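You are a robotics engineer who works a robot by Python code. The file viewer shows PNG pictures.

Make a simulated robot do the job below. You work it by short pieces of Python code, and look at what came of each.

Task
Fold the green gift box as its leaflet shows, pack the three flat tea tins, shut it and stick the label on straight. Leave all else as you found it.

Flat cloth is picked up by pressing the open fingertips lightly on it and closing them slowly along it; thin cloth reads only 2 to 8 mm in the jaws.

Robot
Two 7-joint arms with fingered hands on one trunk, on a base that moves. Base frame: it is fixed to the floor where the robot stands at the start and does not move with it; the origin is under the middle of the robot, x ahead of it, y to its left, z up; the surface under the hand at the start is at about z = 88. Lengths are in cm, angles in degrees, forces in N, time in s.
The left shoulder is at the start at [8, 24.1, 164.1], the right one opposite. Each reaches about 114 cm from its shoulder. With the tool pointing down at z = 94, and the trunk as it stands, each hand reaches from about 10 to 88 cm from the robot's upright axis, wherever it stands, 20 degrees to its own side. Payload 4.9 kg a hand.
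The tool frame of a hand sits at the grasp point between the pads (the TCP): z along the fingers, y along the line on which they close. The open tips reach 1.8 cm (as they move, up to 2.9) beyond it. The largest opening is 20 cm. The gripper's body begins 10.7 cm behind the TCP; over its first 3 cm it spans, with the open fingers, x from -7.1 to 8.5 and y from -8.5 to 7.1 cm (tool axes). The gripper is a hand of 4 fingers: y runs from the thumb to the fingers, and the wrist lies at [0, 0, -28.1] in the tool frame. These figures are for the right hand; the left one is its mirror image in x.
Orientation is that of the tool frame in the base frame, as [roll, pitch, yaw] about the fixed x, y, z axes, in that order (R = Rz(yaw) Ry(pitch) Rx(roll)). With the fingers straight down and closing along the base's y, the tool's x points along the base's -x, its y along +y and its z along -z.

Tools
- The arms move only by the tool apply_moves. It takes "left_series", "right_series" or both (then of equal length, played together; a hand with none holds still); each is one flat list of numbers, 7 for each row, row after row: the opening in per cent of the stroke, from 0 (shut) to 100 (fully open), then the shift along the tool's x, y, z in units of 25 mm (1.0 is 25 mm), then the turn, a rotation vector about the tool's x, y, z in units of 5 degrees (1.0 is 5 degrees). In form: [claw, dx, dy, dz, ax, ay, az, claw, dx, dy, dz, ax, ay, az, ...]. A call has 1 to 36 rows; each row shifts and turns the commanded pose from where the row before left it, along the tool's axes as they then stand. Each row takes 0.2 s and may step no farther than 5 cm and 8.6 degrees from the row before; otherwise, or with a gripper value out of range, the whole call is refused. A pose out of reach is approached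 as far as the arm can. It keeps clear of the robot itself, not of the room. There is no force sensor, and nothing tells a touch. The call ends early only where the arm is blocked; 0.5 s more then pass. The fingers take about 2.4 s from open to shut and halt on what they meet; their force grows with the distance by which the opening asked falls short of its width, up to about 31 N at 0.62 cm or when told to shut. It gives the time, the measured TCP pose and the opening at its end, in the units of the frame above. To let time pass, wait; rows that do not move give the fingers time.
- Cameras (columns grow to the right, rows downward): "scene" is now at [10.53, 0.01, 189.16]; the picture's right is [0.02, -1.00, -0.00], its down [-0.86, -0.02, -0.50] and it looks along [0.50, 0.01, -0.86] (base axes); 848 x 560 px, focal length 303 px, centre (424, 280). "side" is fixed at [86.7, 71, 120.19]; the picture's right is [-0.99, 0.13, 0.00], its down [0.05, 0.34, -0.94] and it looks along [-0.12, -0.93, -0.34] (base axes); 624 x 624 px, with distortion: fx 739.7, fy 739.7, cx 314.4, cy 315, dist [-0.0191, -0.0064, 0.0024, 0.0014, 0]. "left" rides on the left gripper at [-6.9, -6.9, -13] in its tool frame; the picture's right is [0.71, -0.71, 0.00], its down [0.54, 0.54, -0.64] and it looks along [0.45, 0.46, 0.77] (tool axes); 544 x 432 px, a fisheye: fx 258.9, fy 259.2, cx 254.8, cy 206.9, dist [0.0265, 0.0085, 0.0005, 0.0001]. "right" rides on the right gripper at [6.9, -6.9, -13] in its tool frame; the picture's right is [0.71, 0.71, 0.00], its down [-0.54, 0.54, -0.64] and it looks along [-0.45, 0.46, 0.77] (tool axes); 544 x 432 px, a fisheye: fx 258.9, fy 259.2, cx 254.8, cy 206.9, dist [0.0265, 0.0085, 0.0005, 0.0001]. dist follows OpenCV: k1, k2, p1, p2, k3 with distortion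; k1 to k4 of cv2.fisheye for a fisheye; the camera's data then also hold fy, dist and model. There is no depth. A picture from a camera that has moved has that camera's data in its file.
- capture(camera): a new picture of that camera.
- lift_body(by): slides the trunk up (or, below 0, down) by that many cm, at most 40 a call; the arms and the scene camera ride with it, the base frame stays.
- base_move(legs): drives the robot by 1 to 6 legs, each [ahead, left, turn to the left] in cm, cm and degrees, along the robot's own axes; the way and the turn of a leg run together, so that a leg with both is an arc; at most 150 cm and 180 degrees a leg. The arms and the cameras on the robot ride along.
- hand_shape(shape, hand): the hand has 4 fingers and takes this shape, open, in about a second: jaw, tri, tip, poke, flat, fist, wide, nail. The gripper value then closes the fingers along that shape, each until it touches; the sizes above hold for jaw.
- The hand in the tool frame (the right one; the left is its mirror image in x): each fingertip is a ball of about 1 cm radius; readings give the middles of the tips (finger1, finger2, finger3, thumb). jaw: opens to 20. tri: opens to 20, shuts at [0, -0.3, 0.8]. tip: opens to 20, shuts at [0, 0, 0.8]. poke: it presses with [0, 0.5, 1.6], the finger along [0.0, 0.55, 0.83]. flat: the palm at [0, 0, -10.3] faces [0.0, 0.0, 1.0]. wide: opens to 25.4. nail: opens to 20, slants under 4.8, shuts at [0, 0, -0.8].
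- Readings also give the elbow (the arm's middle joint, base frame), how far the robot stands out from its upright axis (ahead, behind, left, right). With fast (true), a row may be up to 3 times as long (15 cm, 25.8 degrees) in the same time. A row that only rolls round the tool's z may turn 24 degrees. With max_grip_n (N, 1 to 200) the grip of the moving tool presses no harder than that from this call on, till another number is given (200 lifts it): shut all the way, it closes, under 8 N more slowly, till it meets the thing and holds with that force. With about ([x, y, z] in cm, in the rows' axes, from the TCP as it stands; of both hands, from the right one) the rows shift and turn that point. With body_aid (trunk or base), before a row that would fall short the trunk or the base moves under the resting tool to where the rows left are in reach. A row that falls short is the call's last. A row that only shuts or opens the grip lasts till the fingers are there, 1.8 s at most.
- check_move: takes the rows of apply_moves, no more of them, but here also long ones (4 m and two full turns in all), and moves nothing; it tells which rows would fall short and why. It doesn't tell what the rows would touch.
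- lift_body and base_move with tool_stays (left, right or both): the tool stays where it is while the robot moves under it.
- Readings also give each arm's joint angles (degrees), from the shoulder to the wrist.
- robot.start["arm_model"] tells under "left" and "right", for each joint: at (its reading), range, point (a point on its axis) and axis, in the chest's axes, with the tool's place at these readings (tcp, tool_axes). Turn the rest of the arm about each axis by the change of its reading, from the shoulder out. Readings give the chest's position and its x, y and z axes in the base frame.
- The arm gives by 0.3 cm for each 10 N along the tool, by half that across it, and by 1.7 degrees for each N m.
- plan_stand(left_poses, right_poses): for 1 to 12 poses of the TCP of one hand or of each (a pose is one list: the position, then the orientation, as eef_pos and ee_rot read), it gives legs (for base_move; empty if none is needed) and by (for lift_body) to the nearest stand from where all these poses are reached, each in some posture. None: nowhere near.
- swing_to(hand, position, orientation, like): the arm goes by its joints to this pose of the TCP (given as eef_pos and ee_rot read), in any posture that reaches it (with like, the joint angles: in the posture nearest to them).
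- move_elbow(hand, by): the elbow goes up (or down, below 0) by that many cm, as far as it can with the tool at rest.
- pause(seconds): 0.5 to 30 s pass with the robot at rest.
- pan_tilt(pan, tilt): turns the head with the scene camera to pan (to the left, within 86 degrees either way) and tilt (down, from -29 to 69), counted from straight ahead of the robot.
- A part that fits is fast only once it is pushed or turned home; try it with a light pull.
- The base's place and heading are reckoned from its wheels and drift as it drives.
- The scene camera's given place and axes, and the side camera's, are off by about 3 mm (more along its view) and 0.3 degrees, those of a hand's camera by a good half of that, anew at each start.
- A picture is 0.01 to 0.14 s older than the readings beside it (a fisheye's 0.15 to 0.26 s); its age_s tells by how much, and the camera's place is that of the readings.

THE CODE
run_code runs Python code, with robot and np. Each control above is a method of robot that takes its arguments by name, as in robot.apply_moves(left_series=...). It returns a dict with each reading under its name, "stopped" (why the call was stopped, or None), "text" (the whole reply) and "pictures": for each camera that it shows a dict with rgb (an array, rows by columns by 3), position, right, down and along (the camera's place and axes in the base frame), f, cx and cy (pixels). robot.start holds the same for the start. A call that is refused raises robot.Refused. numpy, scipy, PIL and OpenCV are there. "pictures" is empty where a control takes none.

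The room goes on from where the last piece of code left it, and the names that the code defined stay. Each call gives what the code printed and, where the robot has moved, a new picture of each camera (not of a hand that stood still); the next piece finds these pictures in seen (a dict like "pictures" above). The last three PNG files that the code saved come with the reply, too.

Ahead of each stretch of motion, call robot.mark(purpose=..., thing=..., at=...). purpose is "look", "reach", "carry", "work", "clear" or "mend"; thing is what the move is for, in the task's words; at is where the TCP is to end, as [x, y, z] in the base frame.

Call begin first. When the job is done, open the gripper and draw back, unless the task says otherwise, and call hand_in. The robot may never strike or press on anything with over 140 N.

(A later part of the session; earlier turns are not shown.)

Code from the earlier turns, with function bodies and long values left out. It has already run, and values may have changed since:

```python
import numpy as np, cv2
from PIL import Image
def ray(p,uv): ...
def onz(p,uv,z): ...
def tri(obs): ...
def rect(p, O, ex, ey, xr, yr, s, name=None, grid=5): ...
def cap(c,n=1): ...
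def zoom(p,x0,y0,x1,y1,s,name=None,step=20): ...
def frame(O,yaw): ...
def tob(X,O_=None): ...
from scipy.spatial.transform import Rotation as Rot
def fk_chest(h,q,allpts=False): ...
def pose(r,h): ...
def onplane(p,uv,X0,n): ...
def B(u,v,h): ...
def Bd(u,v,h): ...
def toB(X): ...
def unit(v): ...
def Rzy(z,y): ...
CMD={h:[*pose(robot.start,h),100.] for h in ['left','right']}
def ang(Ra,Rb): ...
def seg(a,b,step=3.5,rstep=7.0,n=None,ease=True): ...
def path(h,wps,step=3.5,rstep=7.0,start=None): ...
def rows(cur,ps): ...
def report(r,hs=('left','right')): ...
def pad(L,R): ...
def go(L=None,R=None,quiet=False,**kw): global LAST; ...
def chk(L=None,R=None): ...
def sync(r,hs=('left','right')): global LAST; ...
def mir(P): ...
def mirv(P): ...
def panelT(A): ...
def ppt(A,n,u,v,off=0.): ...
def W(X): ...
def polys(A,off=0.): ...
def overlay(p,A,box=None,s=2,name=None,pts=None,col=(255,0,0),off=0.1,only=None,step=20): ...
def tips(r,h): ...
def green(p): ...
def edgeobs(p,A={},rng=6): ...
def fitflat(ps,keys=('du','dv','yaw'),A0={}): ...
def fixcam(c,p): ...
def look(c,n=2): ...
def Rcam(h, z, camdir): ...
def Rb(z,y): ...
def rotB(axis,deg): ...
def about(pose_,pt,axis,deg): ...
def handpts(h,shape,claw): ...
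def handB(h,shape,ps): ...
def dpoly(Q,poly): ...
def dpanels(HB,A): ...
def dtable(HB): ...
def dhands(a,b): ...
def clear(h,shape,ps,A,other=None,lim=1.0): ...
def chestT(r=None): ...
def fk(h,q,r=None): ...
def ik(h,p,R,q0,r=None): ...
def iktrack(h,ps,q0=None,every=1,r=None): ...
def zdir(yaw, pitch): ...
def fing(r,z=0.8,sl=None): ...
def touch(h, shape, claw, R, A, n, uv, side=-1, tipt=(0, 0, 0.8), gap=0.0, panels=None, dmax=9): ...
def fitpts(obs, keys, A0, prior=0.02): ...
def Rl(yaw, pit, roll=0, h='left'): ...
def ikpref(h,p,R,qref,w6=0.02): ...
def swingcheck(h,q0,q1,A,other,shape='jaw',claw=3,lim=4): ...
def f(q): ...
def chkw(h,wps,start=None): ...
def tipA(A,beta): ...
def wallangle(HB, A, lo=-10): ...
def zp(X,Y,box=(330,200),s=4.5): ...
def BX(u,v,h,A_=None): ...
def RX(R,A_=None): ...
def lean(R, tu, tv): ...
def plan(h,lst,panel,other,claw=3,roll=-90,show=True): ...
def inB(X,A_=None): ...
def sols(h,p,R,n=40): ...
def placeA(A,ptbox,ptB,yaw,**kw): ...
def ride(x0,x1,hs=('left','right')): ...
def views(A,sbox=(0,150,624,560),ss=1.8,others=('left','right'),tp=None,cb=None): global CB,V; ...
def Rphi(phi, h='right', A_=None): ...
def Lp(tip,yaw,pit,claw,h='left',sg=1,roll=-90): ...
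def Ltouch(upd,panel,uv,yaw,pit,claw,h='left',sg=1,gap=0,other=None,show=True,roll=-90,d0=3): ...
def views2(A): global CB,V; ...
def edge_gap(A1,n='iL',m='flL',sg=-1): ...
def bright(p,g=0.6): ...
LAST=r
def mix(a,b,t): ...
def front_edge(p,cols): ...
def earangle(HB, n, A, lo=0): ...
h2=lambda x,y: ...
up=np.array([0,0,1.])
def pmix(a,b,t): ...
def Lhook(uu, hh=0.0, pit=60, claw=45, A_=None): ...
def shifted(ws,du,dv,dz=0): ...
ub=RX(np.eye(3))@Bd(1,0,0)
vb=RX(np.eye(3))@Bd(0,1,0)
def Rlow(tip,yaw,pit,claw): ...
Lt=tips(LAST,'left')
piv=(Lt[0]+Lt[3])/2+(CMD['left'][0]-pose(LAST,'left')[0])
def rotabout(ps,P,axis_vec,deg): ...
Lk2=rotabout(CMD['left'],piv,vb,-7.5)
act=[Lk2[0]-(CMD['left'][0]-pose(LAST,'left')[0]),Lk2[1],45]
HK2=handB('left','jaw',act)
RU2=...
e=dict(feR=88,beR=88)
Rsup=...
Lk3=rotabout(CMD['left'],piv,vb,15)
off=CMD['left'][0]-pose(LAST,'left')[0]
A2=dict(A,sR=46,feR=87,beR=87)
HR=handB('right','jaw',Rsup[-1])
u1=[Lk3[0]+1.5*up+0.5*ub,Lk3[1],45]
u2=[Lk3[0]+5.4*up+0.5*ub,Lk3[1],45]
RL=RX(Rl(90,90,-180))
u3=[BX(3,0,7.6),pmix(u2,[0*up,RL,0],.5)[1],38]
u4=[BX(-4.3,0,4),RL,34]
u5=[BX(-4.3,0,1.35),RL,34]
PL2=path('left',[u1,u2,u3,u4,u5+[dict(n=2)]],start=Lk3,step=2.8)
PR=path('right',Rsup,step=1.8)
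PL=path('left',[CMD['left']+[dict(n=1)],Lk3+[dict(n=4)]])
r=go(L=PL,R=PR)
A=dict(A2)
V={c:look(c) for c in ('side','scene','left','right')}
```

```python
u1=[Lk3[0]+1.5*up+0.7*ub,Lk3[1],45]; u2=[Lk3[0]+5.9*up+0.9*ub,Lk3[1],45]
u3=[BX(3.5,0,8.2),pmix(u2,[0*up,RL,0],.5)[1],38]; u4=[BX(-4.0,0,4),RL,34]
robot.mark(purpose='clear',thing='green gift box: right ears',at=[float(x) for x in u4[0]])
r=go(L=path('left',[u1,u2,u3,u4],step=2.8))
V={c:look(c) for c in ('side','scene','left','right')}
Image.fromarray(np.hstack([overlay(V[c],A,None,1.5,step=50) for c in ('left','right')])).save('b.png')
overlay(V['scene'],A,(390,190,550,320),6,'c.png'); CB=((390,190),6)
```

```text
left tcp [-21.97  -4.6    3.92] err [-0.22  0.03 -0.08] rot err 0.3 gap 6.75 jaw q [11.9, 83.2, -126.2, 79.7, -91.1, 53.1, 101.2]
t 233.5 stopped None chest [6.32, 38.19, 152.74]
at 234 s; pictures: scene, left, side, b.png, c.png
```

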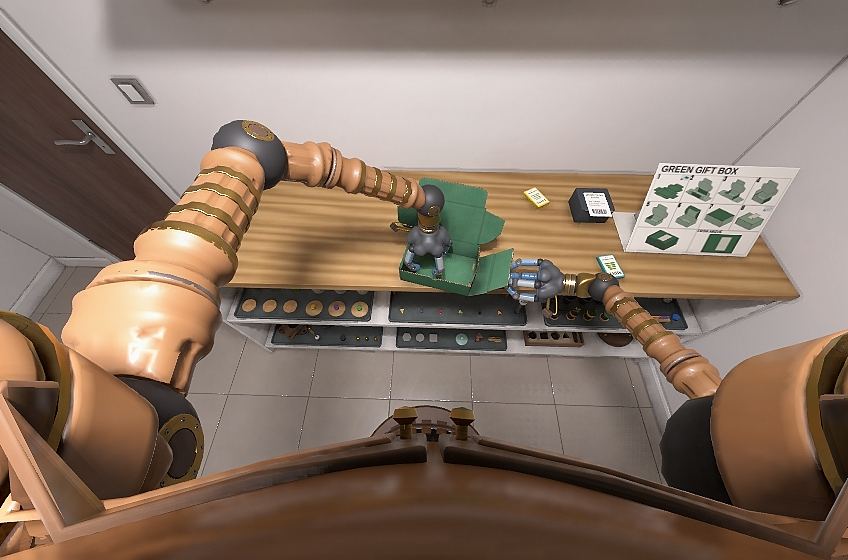

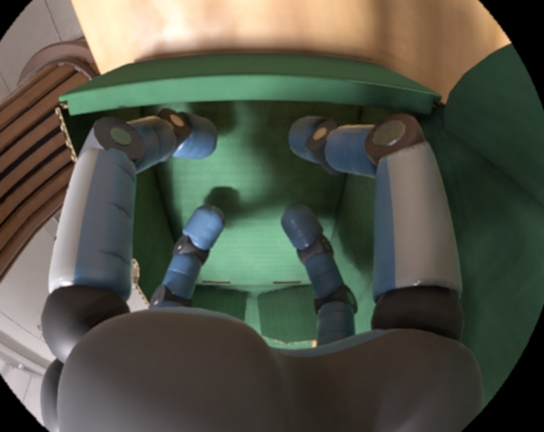

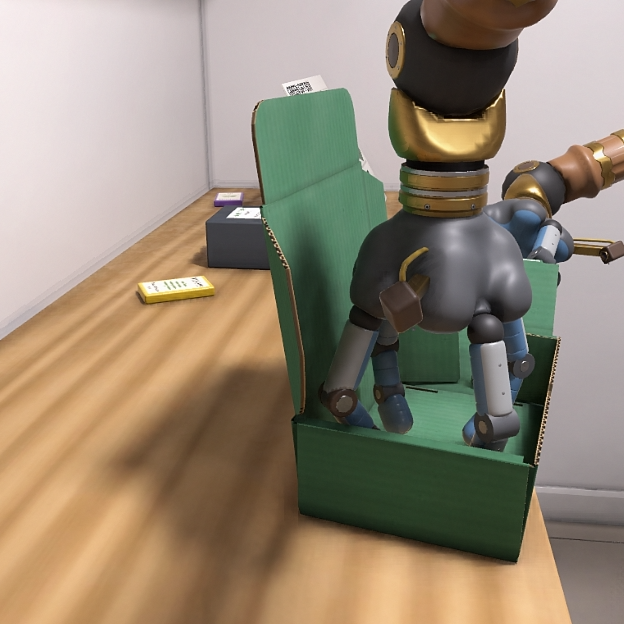

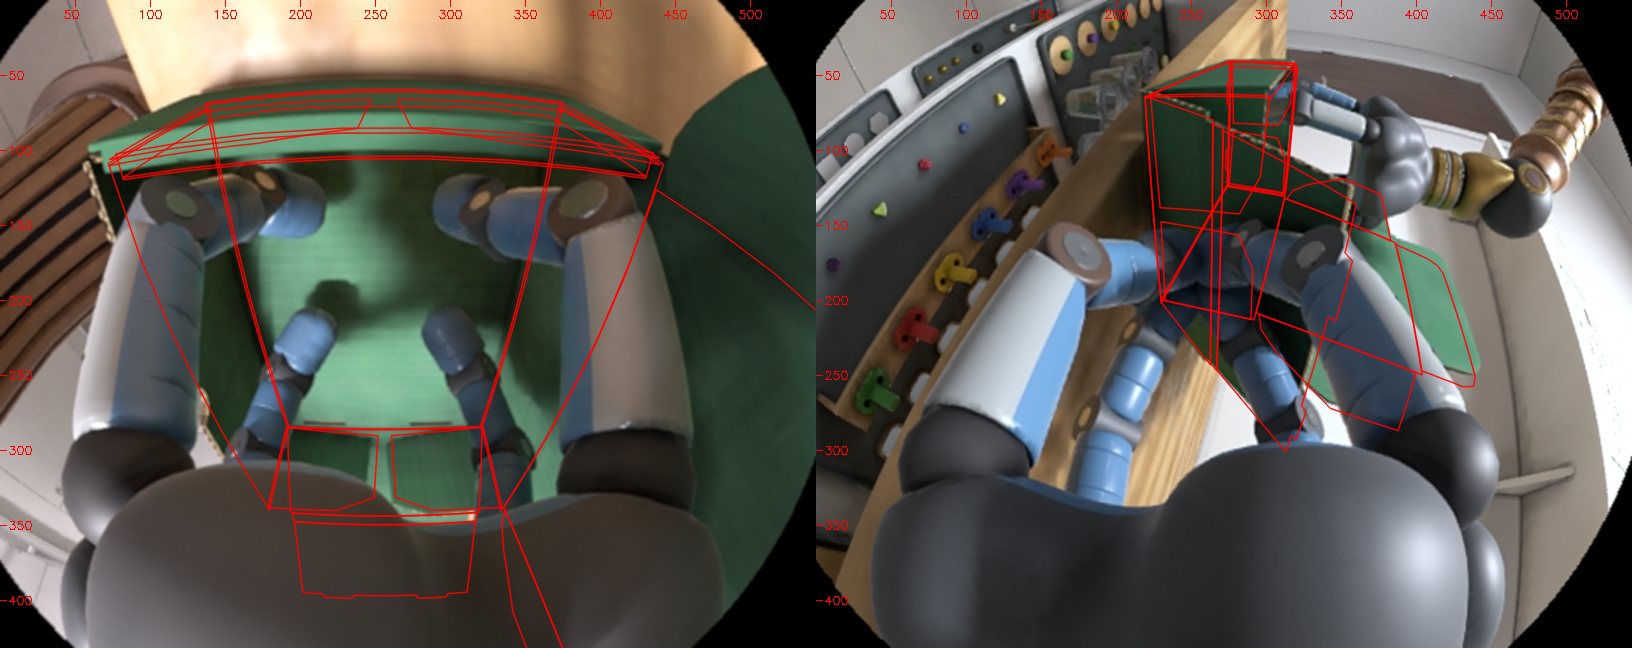

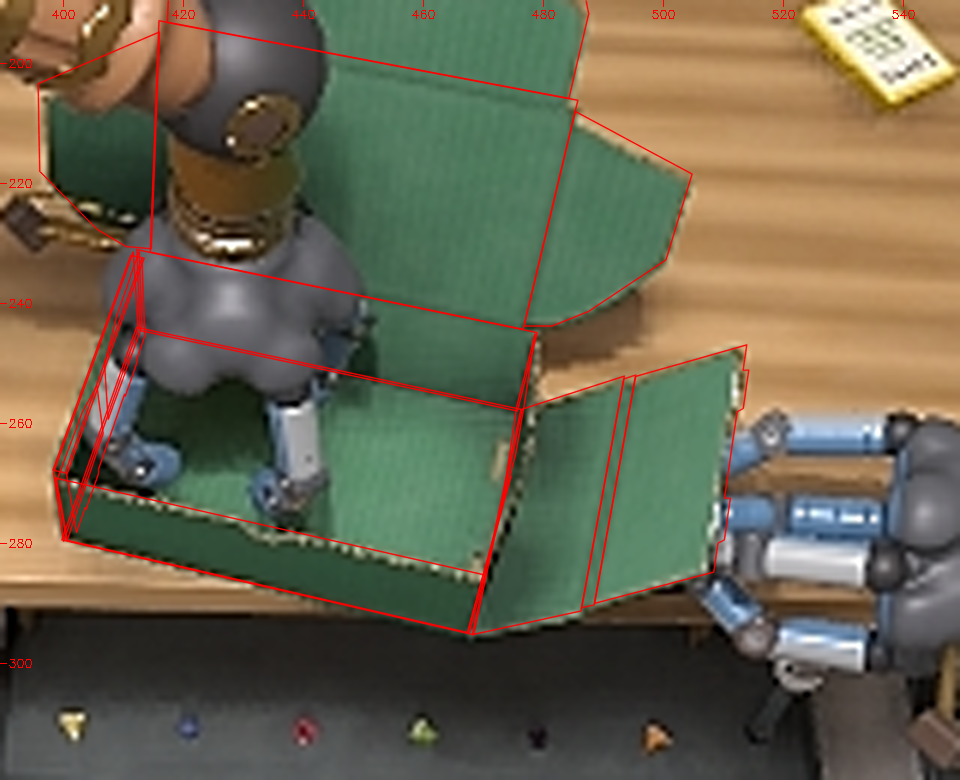

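```python
A=dict(A,du=-18.1,dv=-5.75,yaw=-13.5,feR=90,beR=90)
ub=RX(np.eye(3))@Bd(1,0,0); vb=RX(np.eye(3))@Bd(0,1,0); RL=RX(Rl(90,90,-180))
u5=[BX(-4.0,0,1.35),RL,34]; HL=handB('left','jaw',[BX(-3.8,0,2.2),RL,34])
def theta(HB):
    for t in np.arange(176,-1,-2.):
        d=dpanels(HB,dict(A,sR=90,pR=t/2,iR=t/2))['iR']
        if d[0]<=-0.2: return t,str(d[1]),d[2][:2].round(1)
    return (0,)
W1=[Ltouch(dict(sR=a),'iR',uv,yw,pt,3,'right',-1,gap=-0.25) for a,uv,yw,pt in ((65,(22.6,-1.3),89,21),(80,(23,-1.0),90,27),(91,(23.4,-0.8),90,34))]
RR=lambda pit:RX(Rl(-90,pit,90,'right'))
W2=[[BX(uu,-0.8,hh),RR(pit),cl] for pit,cl,uu,hh in ((45,3,11.6,11.9),(56,10,10.2,11.2),(68,24,9.7,9.6),(79,35,9.9,7.2),(87,42,10.3,5.0),(90,42,10.6,3.4))]
P=path('right',W1+W2,step=1.5,rstep=6)
for w in P:
    HB=handB('right','jaw',w); t=theta(HB); print(inB(w[0]).round(1),round(w[2]),t,clear('right','jaw',w,dict(A,sR=90,pR=t[0]/2,iR=t[0]/2),HL))
print(chkw('right',W1+W2))
```

```text
{'sR': 65} d 1.0 tcp [18.3 -1.3  8.9]  iR:-0.3(f1d@22.6,-2.2-)
{'sR': 80} d 1.0 tcp [15.9 -1.  10.5]  iR:-0.3(f1d@23.0,-1.9-)
{'sR': 91} d 1.0 tcp [13.8 -0.8 11.4]  iR:-0.3(f1d@23.4,-1.7-)
[20.2 -1.4  7.1] 3 (0,)  hands:15.7(f1d/f2p)
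[19.3 -1.3  8. ] 3 (0,)  hands:14.8(f1d/f2p)
[18.3 -1.3  8.9] 3 (0,)  hands:14.0(f1d/f2p)
[17.1 -1.2  9.7] 3 (0,)  hands:12.7(f1d/palm)
[15.9 -1.  10.5] 3 (0,)  hands:11.2(f1d/palm)
[14.8 -0.9 10.9] 3 (0,)  iR:0.6(f1d@23.0,-1.8-) hands:10.1(f1d/palm)
[13.8 -0.8 11.4] 3 (np.float64(4.0), 'f1d', array([23.4, -1.7]))  iR:-0.2(f1d@23.4,-1.7-) hands:9.0(f1d/palm)
[12.7 -0.8 11.6] 3 (np.float64(20.0), 'f2d', array([23.4,  0.1]))  iR:-0.2(f2d@23.4,0.1-) hands:7.9(f1d/palm)
[11.6 -0.8 11.9] 3 (np.float64(32.0), 'f1d', array([23.8, -1.7]))  iR:-0.3(f1d@23.8,-1.7-) hands:6.8(f2d/palm)
[10.9 -0.8 11.6] 6 (np.float64(44.0), 'f1d', array([23.9, -2. ]))  pR:0.8(thd@21.9,-2.0-) iR:-0.3(f1d@23.9,-2.0-) hands:5.8(f2d/palm)
[10.2 -0.8 11.2] 10 (np.float64(56.0), 'f3d', array([21.3,  0.6]))  pR:0.4(f3d@21.6,0.6-) iR:-0.2(f3d@21.3,0.6-) hands:4.8(f2d/palm)
[10.  -0.8 10.7] 15 (np.float64(84.0), 'f3d', array([20.3,  0.9]))  sR:0.6(f3d@20.8,0.9+) pR:-0.2(thd@20.9,-2.5-) iR:-0.2(f3d@20.3,0.9-) hands:4.4(f2m/palm)
[ 9.9 -0.8 10.1] 19 (np.float64(170.0), 'thd', array([19. , -2.9]))  feR:0.3(thd@16.8,-15.9+) beR:1.0(f3d@18.4,15.8+) sR:-0.1(f3d@20.2,1.3+) pR:-0.2(f3d@19.8,1.3-) iR:-0.2(thd@19.0,-2.9+) hands:4.0(f2m/palm)
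[ 9.7 -0.8  9.6] 24 (np.float64(176.0), 'thd', array([19.5, -3.2]))  feR:-0.3(thd@16.4,-15.3-) beR:0.3(f3d@18.0,15.3-) sR:-0.7(f3d@19.7,1.6+) pR:-0.7(thd@19.4,-3.2-) iR:-0.5(thd@19.5,-3.2+) hands:3.5(f2m/palm)
[ 9.8 -0.8  8.4] 30 (np.float64(96.0), 'f1d', array([24.3, -3.6]))  feR:-0.6(thd@16.0,-14.2-) beR:-0.5(f3d@17.6,14.2-) sR:-0.8(f3d@18.6,2.0-) pR:-0.5(f3d@18.5,2.0+) iR:-0.3(f1d@24.3,-3.6-) hands:3.1(f2p/palm)
[ 9.9 -0.8  7.2] 35 (np.float64(112.0), 'f1d', array([24.6, -4. ]))  feR:0.1(thd@15.6,-13.2-) beR:0.1(f3d@17.2,13.2-) sR:-0.2(f3d@17.5,2.4-) pR:0.6(f3d@17.4,2.7+) iR:-0.3(f1d@24.6,-4.0-) hands:2.7(f1d/f2p)
[10.1 -0.8  6.1] 38 (np.float64(126.0), 'f1d', array([24.9, -4.2]))  feR:0.6(thd@15.3,-12.3-) beR:0.6(f3d@16.9,12.2-) sR:0.3(thd@16.6,-4.2-) iR:-0.3(f1d@24.9,-4.2-) hands:2.3(f2p/f3p)
[10.3 -0.8  5. ] 42 (np.float64(136.0), 'f1d', array([25.6, -4.5]))  sR:0.9(f3d@15.7,2.9-) iR:-0.3(f1d@25.6,-4.5-) hands:1.8(f2p/f3p)
[10.4 -0.8  4.2] 42 (np.float64(142.0), 'f1d', array([26. , -4.5]))  front:0.9(f1m@5.4,-15.0+) iR:-0.4(f1d@26.0,-4.5-) hands:1.6(palm/palm)
[10.6 -0.8  3.4] 42 (np.float64(148.0), 'f2d', array([26.5,  2.9]))  front:0.7(f1m@5.3,-15.0+) iR:-0.4(f2d@26.5,2.9-) hands:1.3(palm/palm)
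every row is in reach
at 234 s; pictures: scene, side
```

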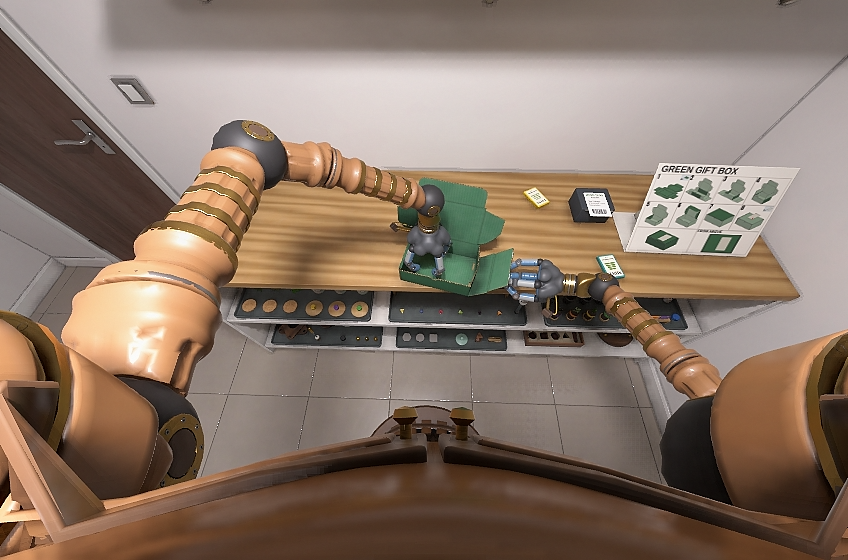

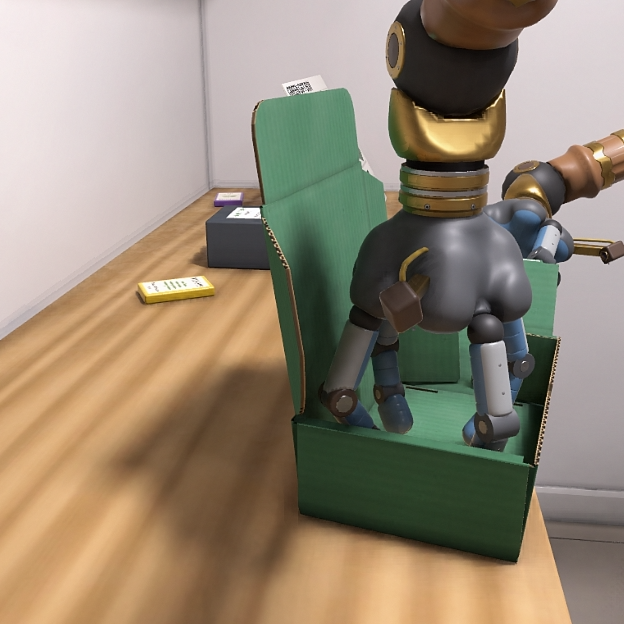

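```python
def UL(U,Lo,v=-0.5):
    U=np.array(U);Lo=np.array(Lo); s=np.linalg.norm(U-Lo); pit=np.degrees(np.arctan2(Lo[0]-U[0],U[1]-Lo[1])); cl=max(3,(s/2**.5-1)*10); R=RR(pit); m=(U+Lo)/2
    return [BX(m[0],v,m[1])-0.8*R[:,2],R,cl]
W2=[UL(*x) for x in (((10.9,12.4),(12.5,10.8)),((9.1,11.7),(12.4,9.9)),((7.6,10.3),(13.0,8.5)),((6.8,8.4),(13.3,7.3)),((6.8,6.3),(13.2,5.8)),((7.2,4.4),(13.15,4.4)),((7.7,2.7),(13.1,2.7)))]
P=path('right',W1+W2,step=1.3,rstep=6)
for w in P[5:]:
    HB=handB('right','jaw',w); t=theta(HB); print(inB(w[0]).round(1),round(w[2]),t,clear('right','jaw',w,dict(A,sR=90,pR=t[0]/2,iR=t[0]/2),HL))
print(chkw('right',W1+W2))
```

```text
[15.9 -1.  10.5] 3 (0,)  hands:11.2(f1d/palm)
[14.8 -0.9 10.9] 3 (0,)  iR:0.6(f1d@23.0,-1.8-) hands:10.1(f1d/palm)
[13.8 -0.8 11.4] 3 (np.float64(4.0), 'f1d', array([23.4, -1.7]))  iR:-0.2(f1d@23.4,-1.7-) hands:9.0(f1d/palm)
[13.  -0.6 11.8] 4 (np.float64(14.0), 'f1d', array([23.7, -1.7]))  iR:-0.3(f1d@23.7,-1.7-) hands:8.1(f1d/palm)
[12.3 -0.5 12.2] 6 (np.float64(24.0), 'f1d', array([24.1, -1.6]))  iR:-0.2(f1d@24.1,-1.6-) hands:7.2(f1d/palm)
[11.9 -0.5 11.9] 10 (np.float64(32.0), 'f1d', array([24.1, -1.9]))  iR:-0.2(f1d@24.1,-1.9-) hands:6.6(f2d/palm)
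[11.5 -0.5 11.7] 13 (np.float64(40.0), 'f1d', array([24.1, -2.1]))  pR:0.9(f3d@21.5,1.1-) iR:-0.2(f1d@24.1,-2.1-) hands:5.9(f2d/palm)
[11.1 -0.5 11.5] 17 (np.float64(48.0), 'f1d', array([24.1, -2.4]))  pR:0.7(thd@21.2,-2.4-) iR:-0.2(f1d@24.1,-2.4-) hands:5.2(f2d/palm)
[10.8 -0.5 10.8] 23 (np.float64(60.0), 'f2d', array([24.1,  1.9]))  sR:0.7(thd@20.9,-2.9-) pR:0.4(f3d@20.2,1.9-) iR:-0.3(f2d@24.1,1.9-) hands:4.6(f2m/palm)
[10.6 -0.5 10.2] 30 (np.float64(72.0), 'f1d', array([24.3, -3.3]))  feR:0.8(thd@16.3,-15.9-) sR:0.3(f3d@20.2,2.3-) pR:0.3(f3d@19.4,2.3-) iR:-0.3(f1d@24.3,-3.3-) hands:3.9(f2m/palm)
[10.4 -0.5  9.4] 33 (np.float64(84.0), 'f1d', array([24.2, -3.6]))  feR:0.6(thd@16.1,-15.3-) beR:0.7(f3d@17.1,15.2-) sR:0.1(thd@19.6,-3.6-) pR:0.1(thd@18.6,-3.6-) iR:-0.4(f1d@24.2,-3.6-) hands:3.4(f2m/palm)
[10.2 -0.5  8.6] 37 (np.float64(96.0), 'f1d', array([24.4, -3.8]))  feR:0.5(thd@15.8,-14.7-) beR:0.5(f3d@16.8,14.7-) sR:0.2(f3d@19.0,2.8-) pR:0.2(f3d@18.0,2.8-) iR:-0.4(f1d@24.4,-3.8-) hands:2.9(f2p/palm)
[10.1 -0.5  7.7] 36 (np.float64(110.0), 'f2d', array([24.3,  2.8]))  feR:0.4(thd@15.8,-14.0-) beR:0.4(f3d@16.8,13.9-) sR:0.2(thd@18.3,-3.8-) pR:0.5(thd@17.5,-3.8-) iR:-0.3(f2d@24.3,2.8-) hands:2.7(f2p/f3p)
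[10.1 -0.5  6.8] 35 (np.float64(122.0), 'f1d', array([24.5, -3.7]))  feR:0.4(thd@15.8,-13.2-) beR:0.4(f3d@16.8,13.2-) sR:0.1(thd@17.5,-3.7-) pR:0.8(f3d@17.2,3.1+) iR:-0.2(f1d@24.5,-3.7-) hands:2.2(f2p/f3p)
[10.1 -0.5  6. ] 34 (np.float64(132.0), 'f1d', array([24.7, -3.6]))  feR:0.4(thd@15.9,-12.5-) beR:0.4(f3d@16.9,12.5-) sR:0.1(thd@16.8,-3.6-) iR:-0.3(f1d@24.7,-3.6-) hands:1.6(palm/palm)
[10.2 -0.5  5.2] 32 (np.float64(142.0), 'f1d', array([25. , -3.5]))  feR:0.3(thd@16.0,-11.8-) beR:0.3(f3d@17.0,11.7-) sR:0.1(f3d@16.1,2.5-) iR:-0.2(f1d@25.0,-3.5-) hands:1.0(palm/palm)
[10.3 -0.5  4.3] 30 (np.float64(148.0), 'f2d', array([25.4,  2.3]))  feR:0.3(thd@16.1,-10.9-) beR:0.3(f3d@17.1,10.9-) sR:0.1(f3d@15.3,2.3-) iR:-0.3(f2d@25.4,2.3-) hands:1.1(palm/palm)
[10.4 -0.5  3.5] 28 (np.float64(154.0), 'f2d', array([25.9,  2.2]))  feR:0.3(thd@16.2,-10.1-) beR:0.3(f3d@17.2,10.0-) sR:0.0(thd@14.4,-3.2-) iR:-0.4(f2d@25.9,2.2-) hands:1.1(palm/palm)
every row is in reach
at 234 s; pictures: scene, side
```

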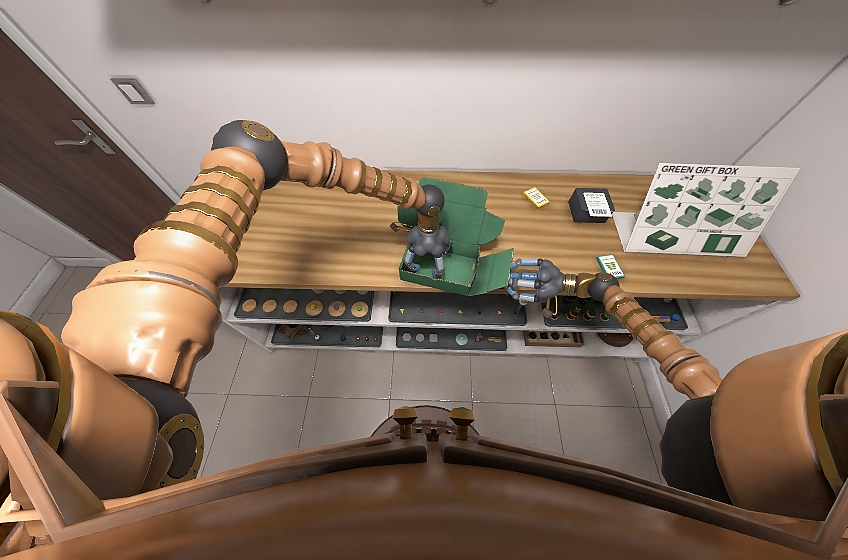

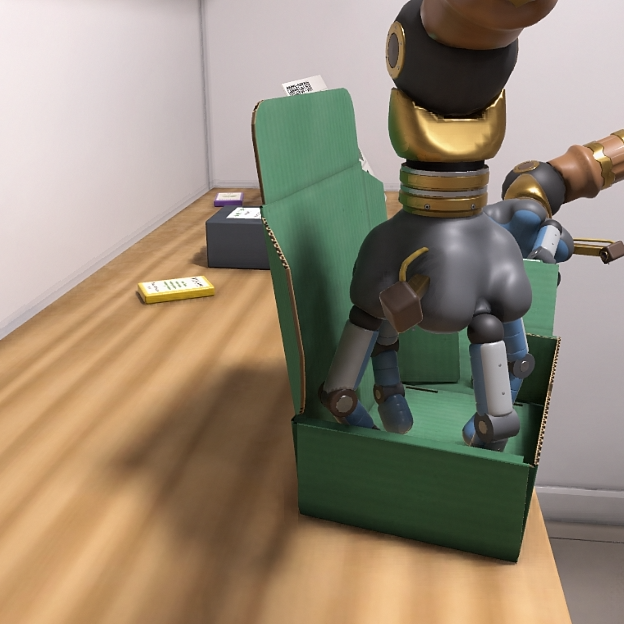

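```python
robot.mark(purpose='work',thing='green gift box: right side wall',at=[float(x) for x in W2[3][0]])
r=go(L=path('left',[u5+[dict(n=3)]]))
r=go(R=path('right',W1+W2[:4],step=1.3,rstep=6))
print(inB(tips(r,'right')).round(2))
A=dict(A,sR=90,pR=48,iR=48)
V={c:look(c) for c in ('side','scene','left','right')}
Image.fromarray(np.hstack([overlay(V[c],A,None,1.5,step=50) for c in ('left','right')])).save('b.png')
overlay(V['scene'],A,(390,190,550,320),6,'c.png'); CB=((390,190),6)
```

```text
left tcp [-22.16  -4.63   2.19] err [-0.17  0.19  0.84] rot err 0.4 gap 6.89 jaw q [11.3, 81.5, -126.8, 77.6, -91.7, 52.3, 100.7]
t 234.6 stopped None chest [5.93, 38.27, 152.65]
right tcp [-8.72 -8.44  9.23] err [-0.4   0.17  0.59] rot err 0.5 gap 8.84 jaw q [34.3, 91.5, -128.8, 102.2, 83.0, -42.1, 38.5]
t 238.5 stopped None chest [6.15, 38.49, 152.52]
[[ 5.94 -4.21  9.13]
 [ 5.64  3.45  9.15]
 [12.37  2.38  8.48]
 [13.51 -4.24  7.79]]
at 239 s; pictures: scene, right, left, side, b.png, c.png
```

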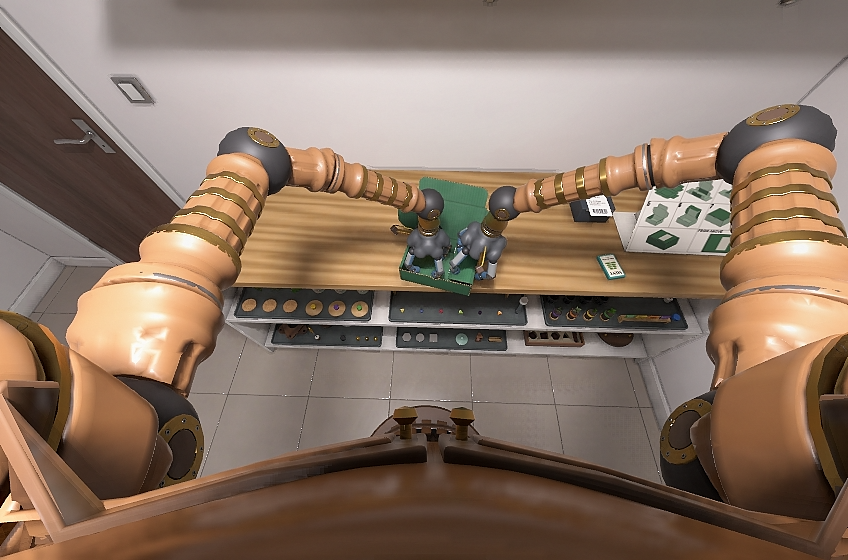

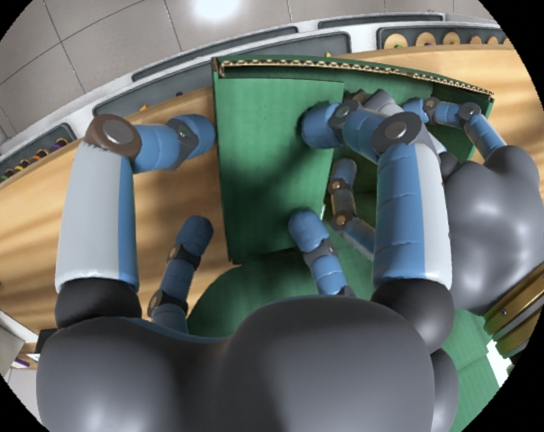

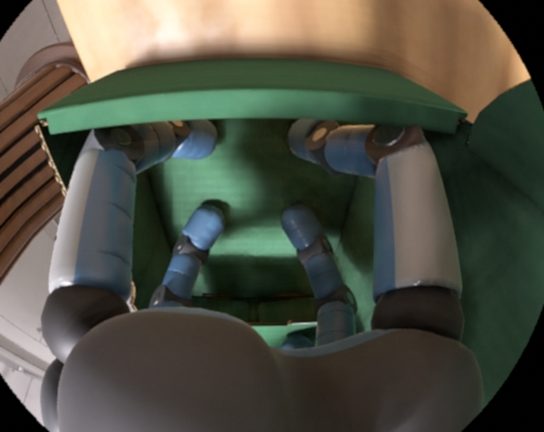

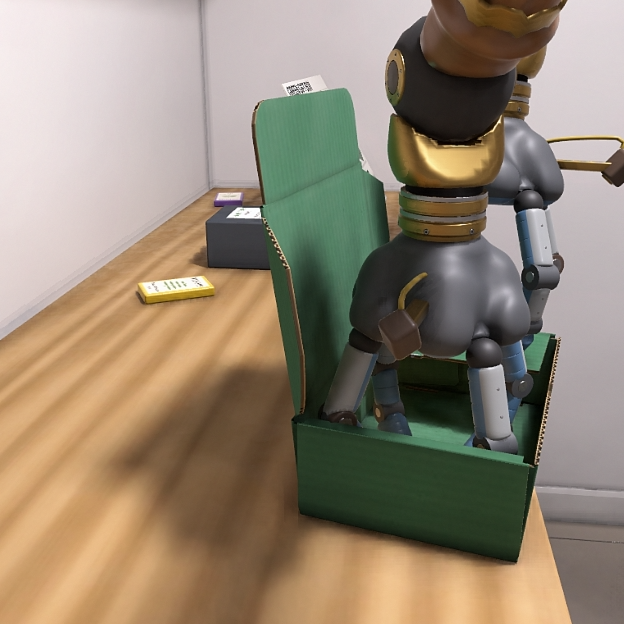

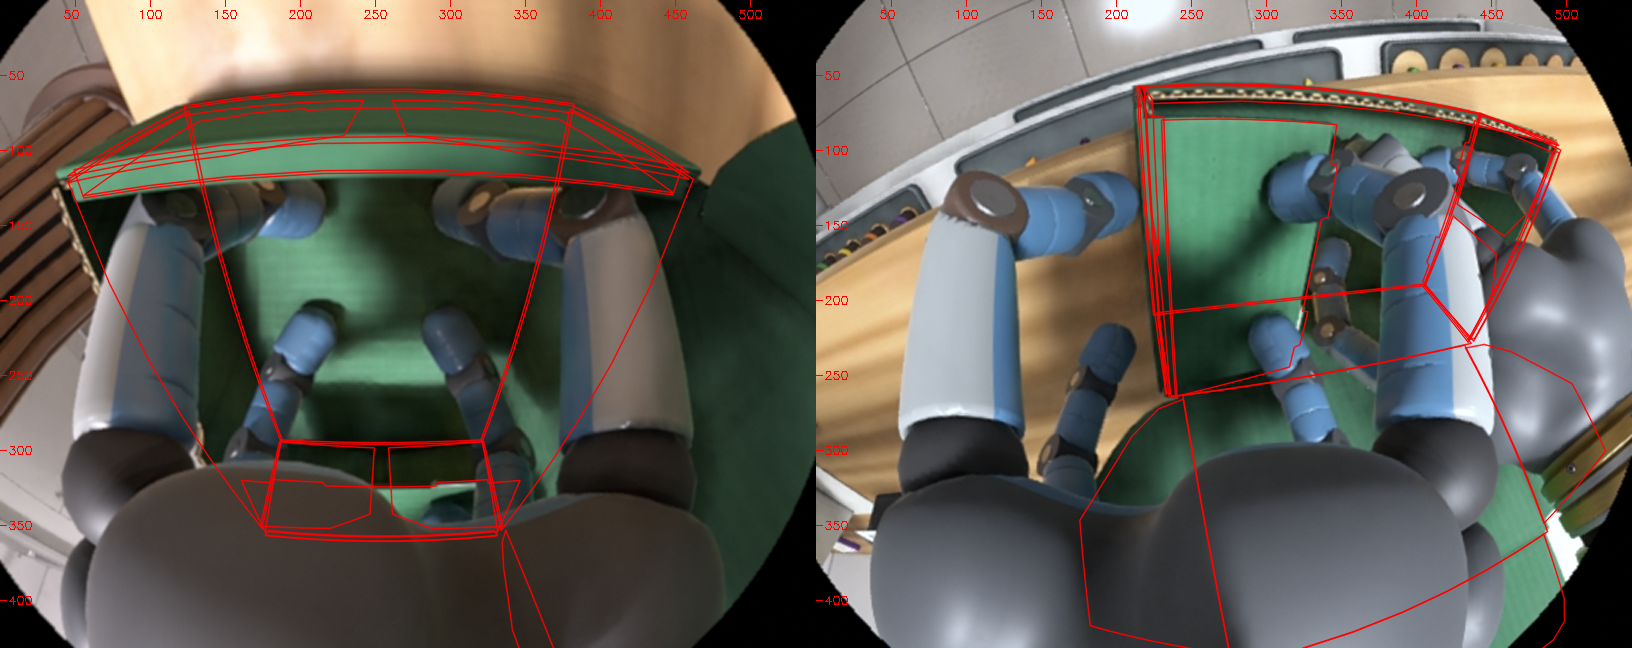

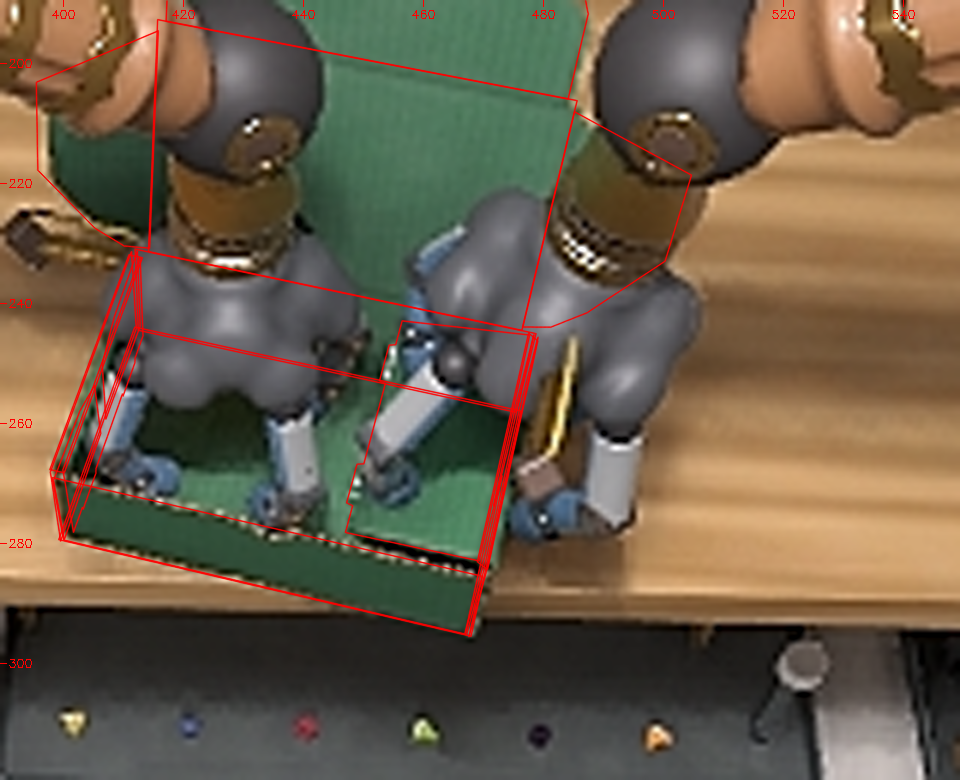

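```python
e1=UL((6.9,9.3),(13.8,8.5))
robot.mark(purpose='work',thing='green gift box: right inner panel',at=[float(x) for x in e1[0]])
r=go(R=path('right',[e1+[dict(n=2)]]))
print(round(e1[2]),inB(tips(r,'right')).round(2),r['right_fingertips'])
```

```text
right tcp [-8.25 -8.69  9.75] err [-0.19 -0.02  0.06] rot err 0.3 gap 7.79 jaw q [33.0, 92.4, -128.7, 102.2, 83.8, -45.1, 39.3]
t 239.9 stopped None chest [6.15, 38.47, 152.35]
39 [[ 6.83 -3.99  9.35]
 [ 6.88  2.66  9.32]
 [13.62  2.98  8.49]
 [13.6  -4.04  8.51]] [[4.81, -0.03, 0.79], [0.05, 4.62, 0.82], [-4.96, 0.02, 0.87], [0.04, -4.91, 0.84]]
at 240 s; pictures: scene, right, side
```

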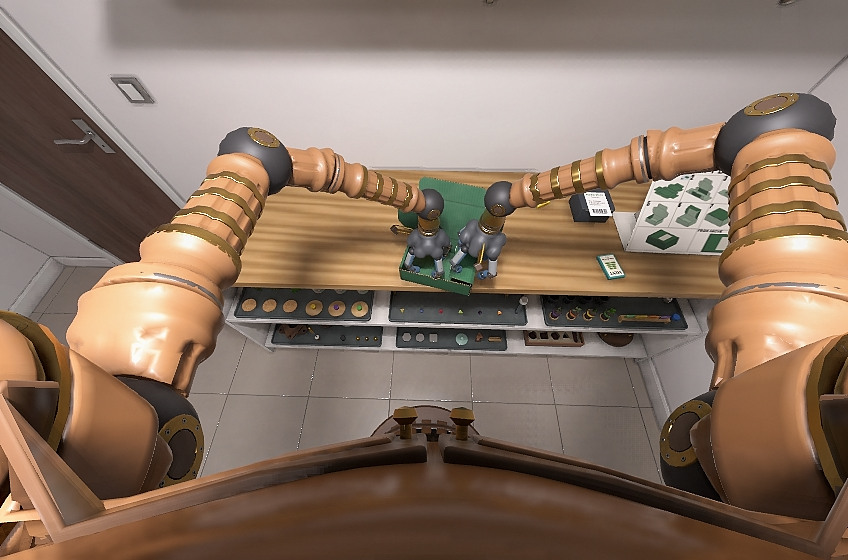

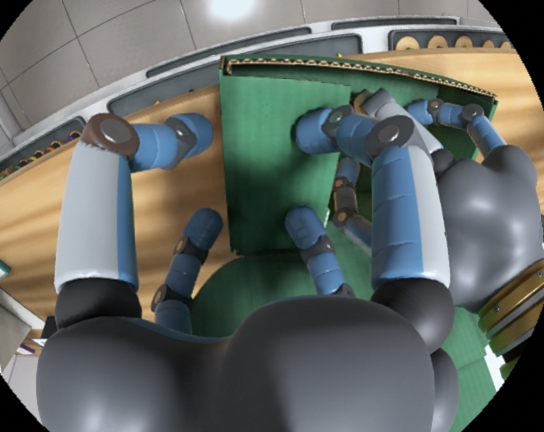

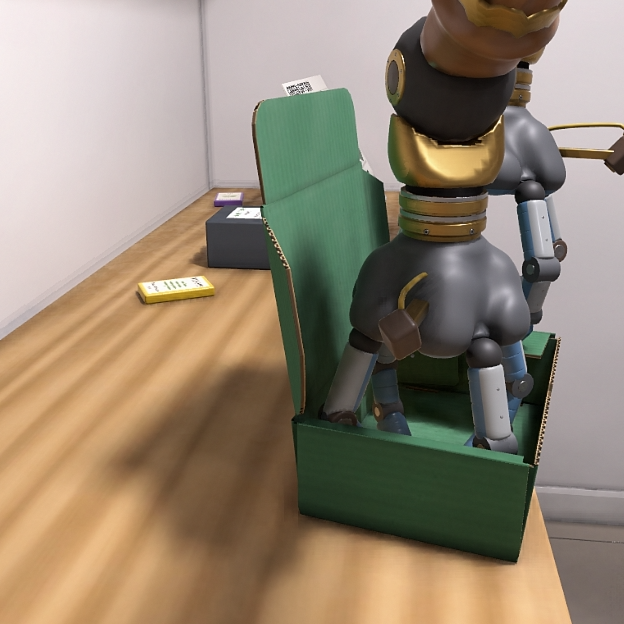

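```python
W3=[UL(*x) for x in (((6.9,6.3),(13.55,5.9)),((7.3,4.4),(13.45,4.4)),((7.9,2.7),(13.4,2.7)))]
robot.mark(purpose='work',thing='green gift box: right inner panel',at=[float(x) for x in W3[-1][0]])
r=go(R=path('right',W3,step=1.1,rstep=6))
print(inB(tips(r,'right')).round(2),r['right_fingertips']); report(r,['left'])
A=dict(A,pR=78,iR=78)
V={c:look(c) for c in ('side','scene','left','right')}
Image.fromarray(np.hstack([overlay(V[c],A,None,1.5,step=50) for c in ('left','right')])).save('b.png')
```

```text
right tcp [-7.87 -8.71  3.56] err [-0.01  0.02  0.06] rot err 0.1 gap 5.38 jaw q [29.3, 84.4, -128.9, 94.2, 79.1, -52.0, 40.1]
t 241.8 stopped None chest [6.01, 38.44, 152.91]
[[ 8.62 -2.45  3.12]
 [ 8.59  1.36  3.15]
 [12.77  1.34  3.17]
 [12.71 -2.55  3.01]] [[2.81, 0.04, 0.44], [0.14, 2.75, 0.41], [-2.8, -0.22, 0.39], [-0.01, -2.93, 0.55]]
left tcp [-22.05  -4.54   2.33] err [-0.06  0.28  0.98] rot err 0.3 gap 6.73 jaw q [11.6, 80.9, -126.0, 77.3, -92.2, 52.8, 100.1]
t 241.8 stopped None chest [6.01, 38.44, 152.91]
at 242 s; pictures: scene, right, side, b.png
```

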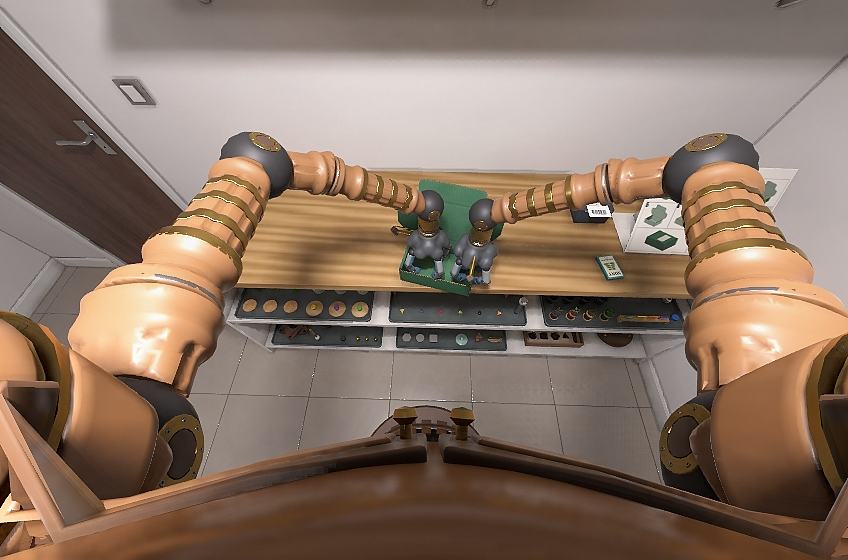

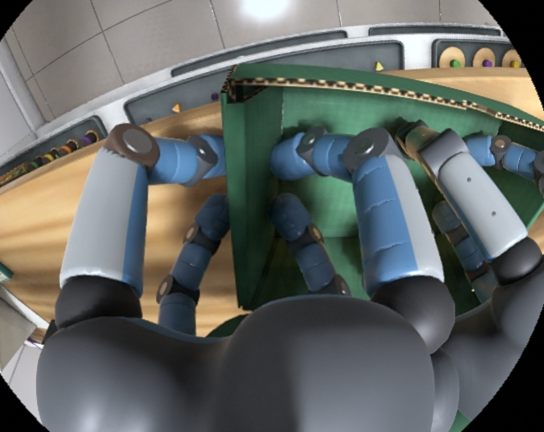

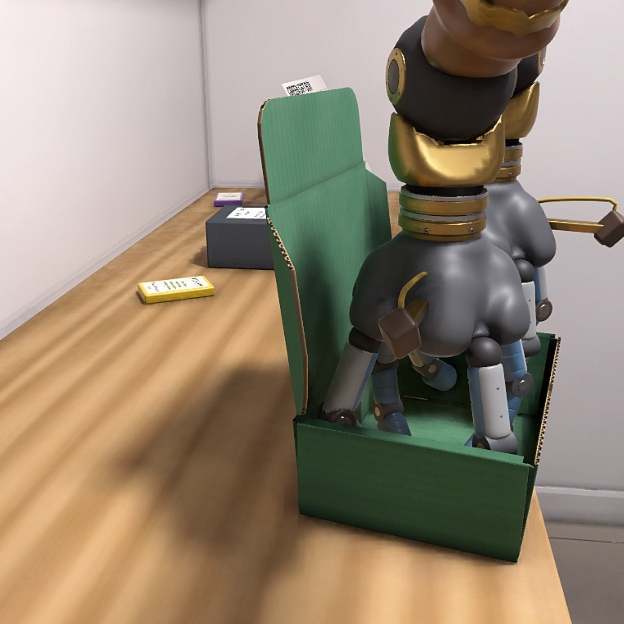

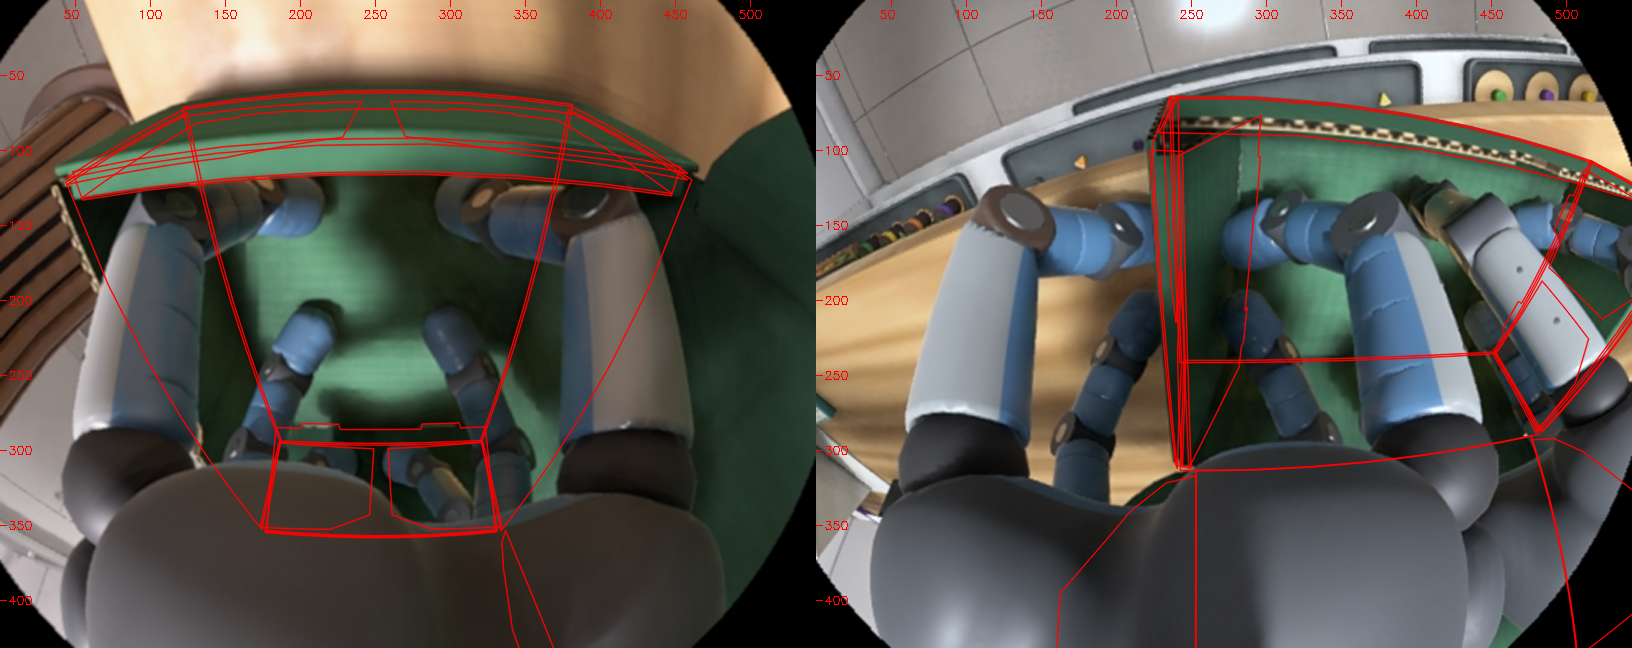

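```python
pz=[BX(11.5,-0.3,3.0),RR(90),0]
robot.mark(purpose='work',thing='green gift box: right inner panel tabs',at=[float(x) for x in pz[0]])
r=go(R=path('right',[(pz[0],pz[1],10,dict(n=3)),(pz[0],pz[1],0,dict(n=1)),(pz[0],pz[1],0,dict(n=2))]),max_grip_n=200)
print(inB(tips(r,'right')).round(2),r['right_fingertips']); report(r,['left'])
A=dict(A,pR=90,iR=90)
V={c:look(c) for c in ('side','scene','left','right')}
overlay(V['right'],A,None,2,'b.png',step=50); zoom(V['left'],150,240,360,360,5,'a.png')
```

```text
right tcp [-7.14 -8.79  3.21] err [-0.15 -0.07  0.21] rot err 0.1 gap 4.32 jaw q [30.0, 84.0, -129.2, 94.1, 78.6, -51.5, 39.6]
t 243.8 stopped None chest [6.06, 38.43, 152.91]
[[10.27 -1.15  3.52]
 [10.39  0.33  3.46]
 [12.8   0.59  3.08]
 [12.78 -1.74  3.13]] [[1.31, 0.25, -0.31], [0.17, 1.21, -0.25], [-1.71, -0.31, 0.13], [-0.05, -1.94, 0.08]]
left tcp [-22.07  -4.67   2.14] err [-0.08  0.15  0.79] rot err 0.5 gap 6.56 jaw q [11.4, 80.9, -126.3, 77.7, -92.9, 52.6, 101.2]
t 243.8 stopped None chest [6.06, 38.43, 152.91]
at 244 s; pictures: scene, right, side, b.png, a.png
```

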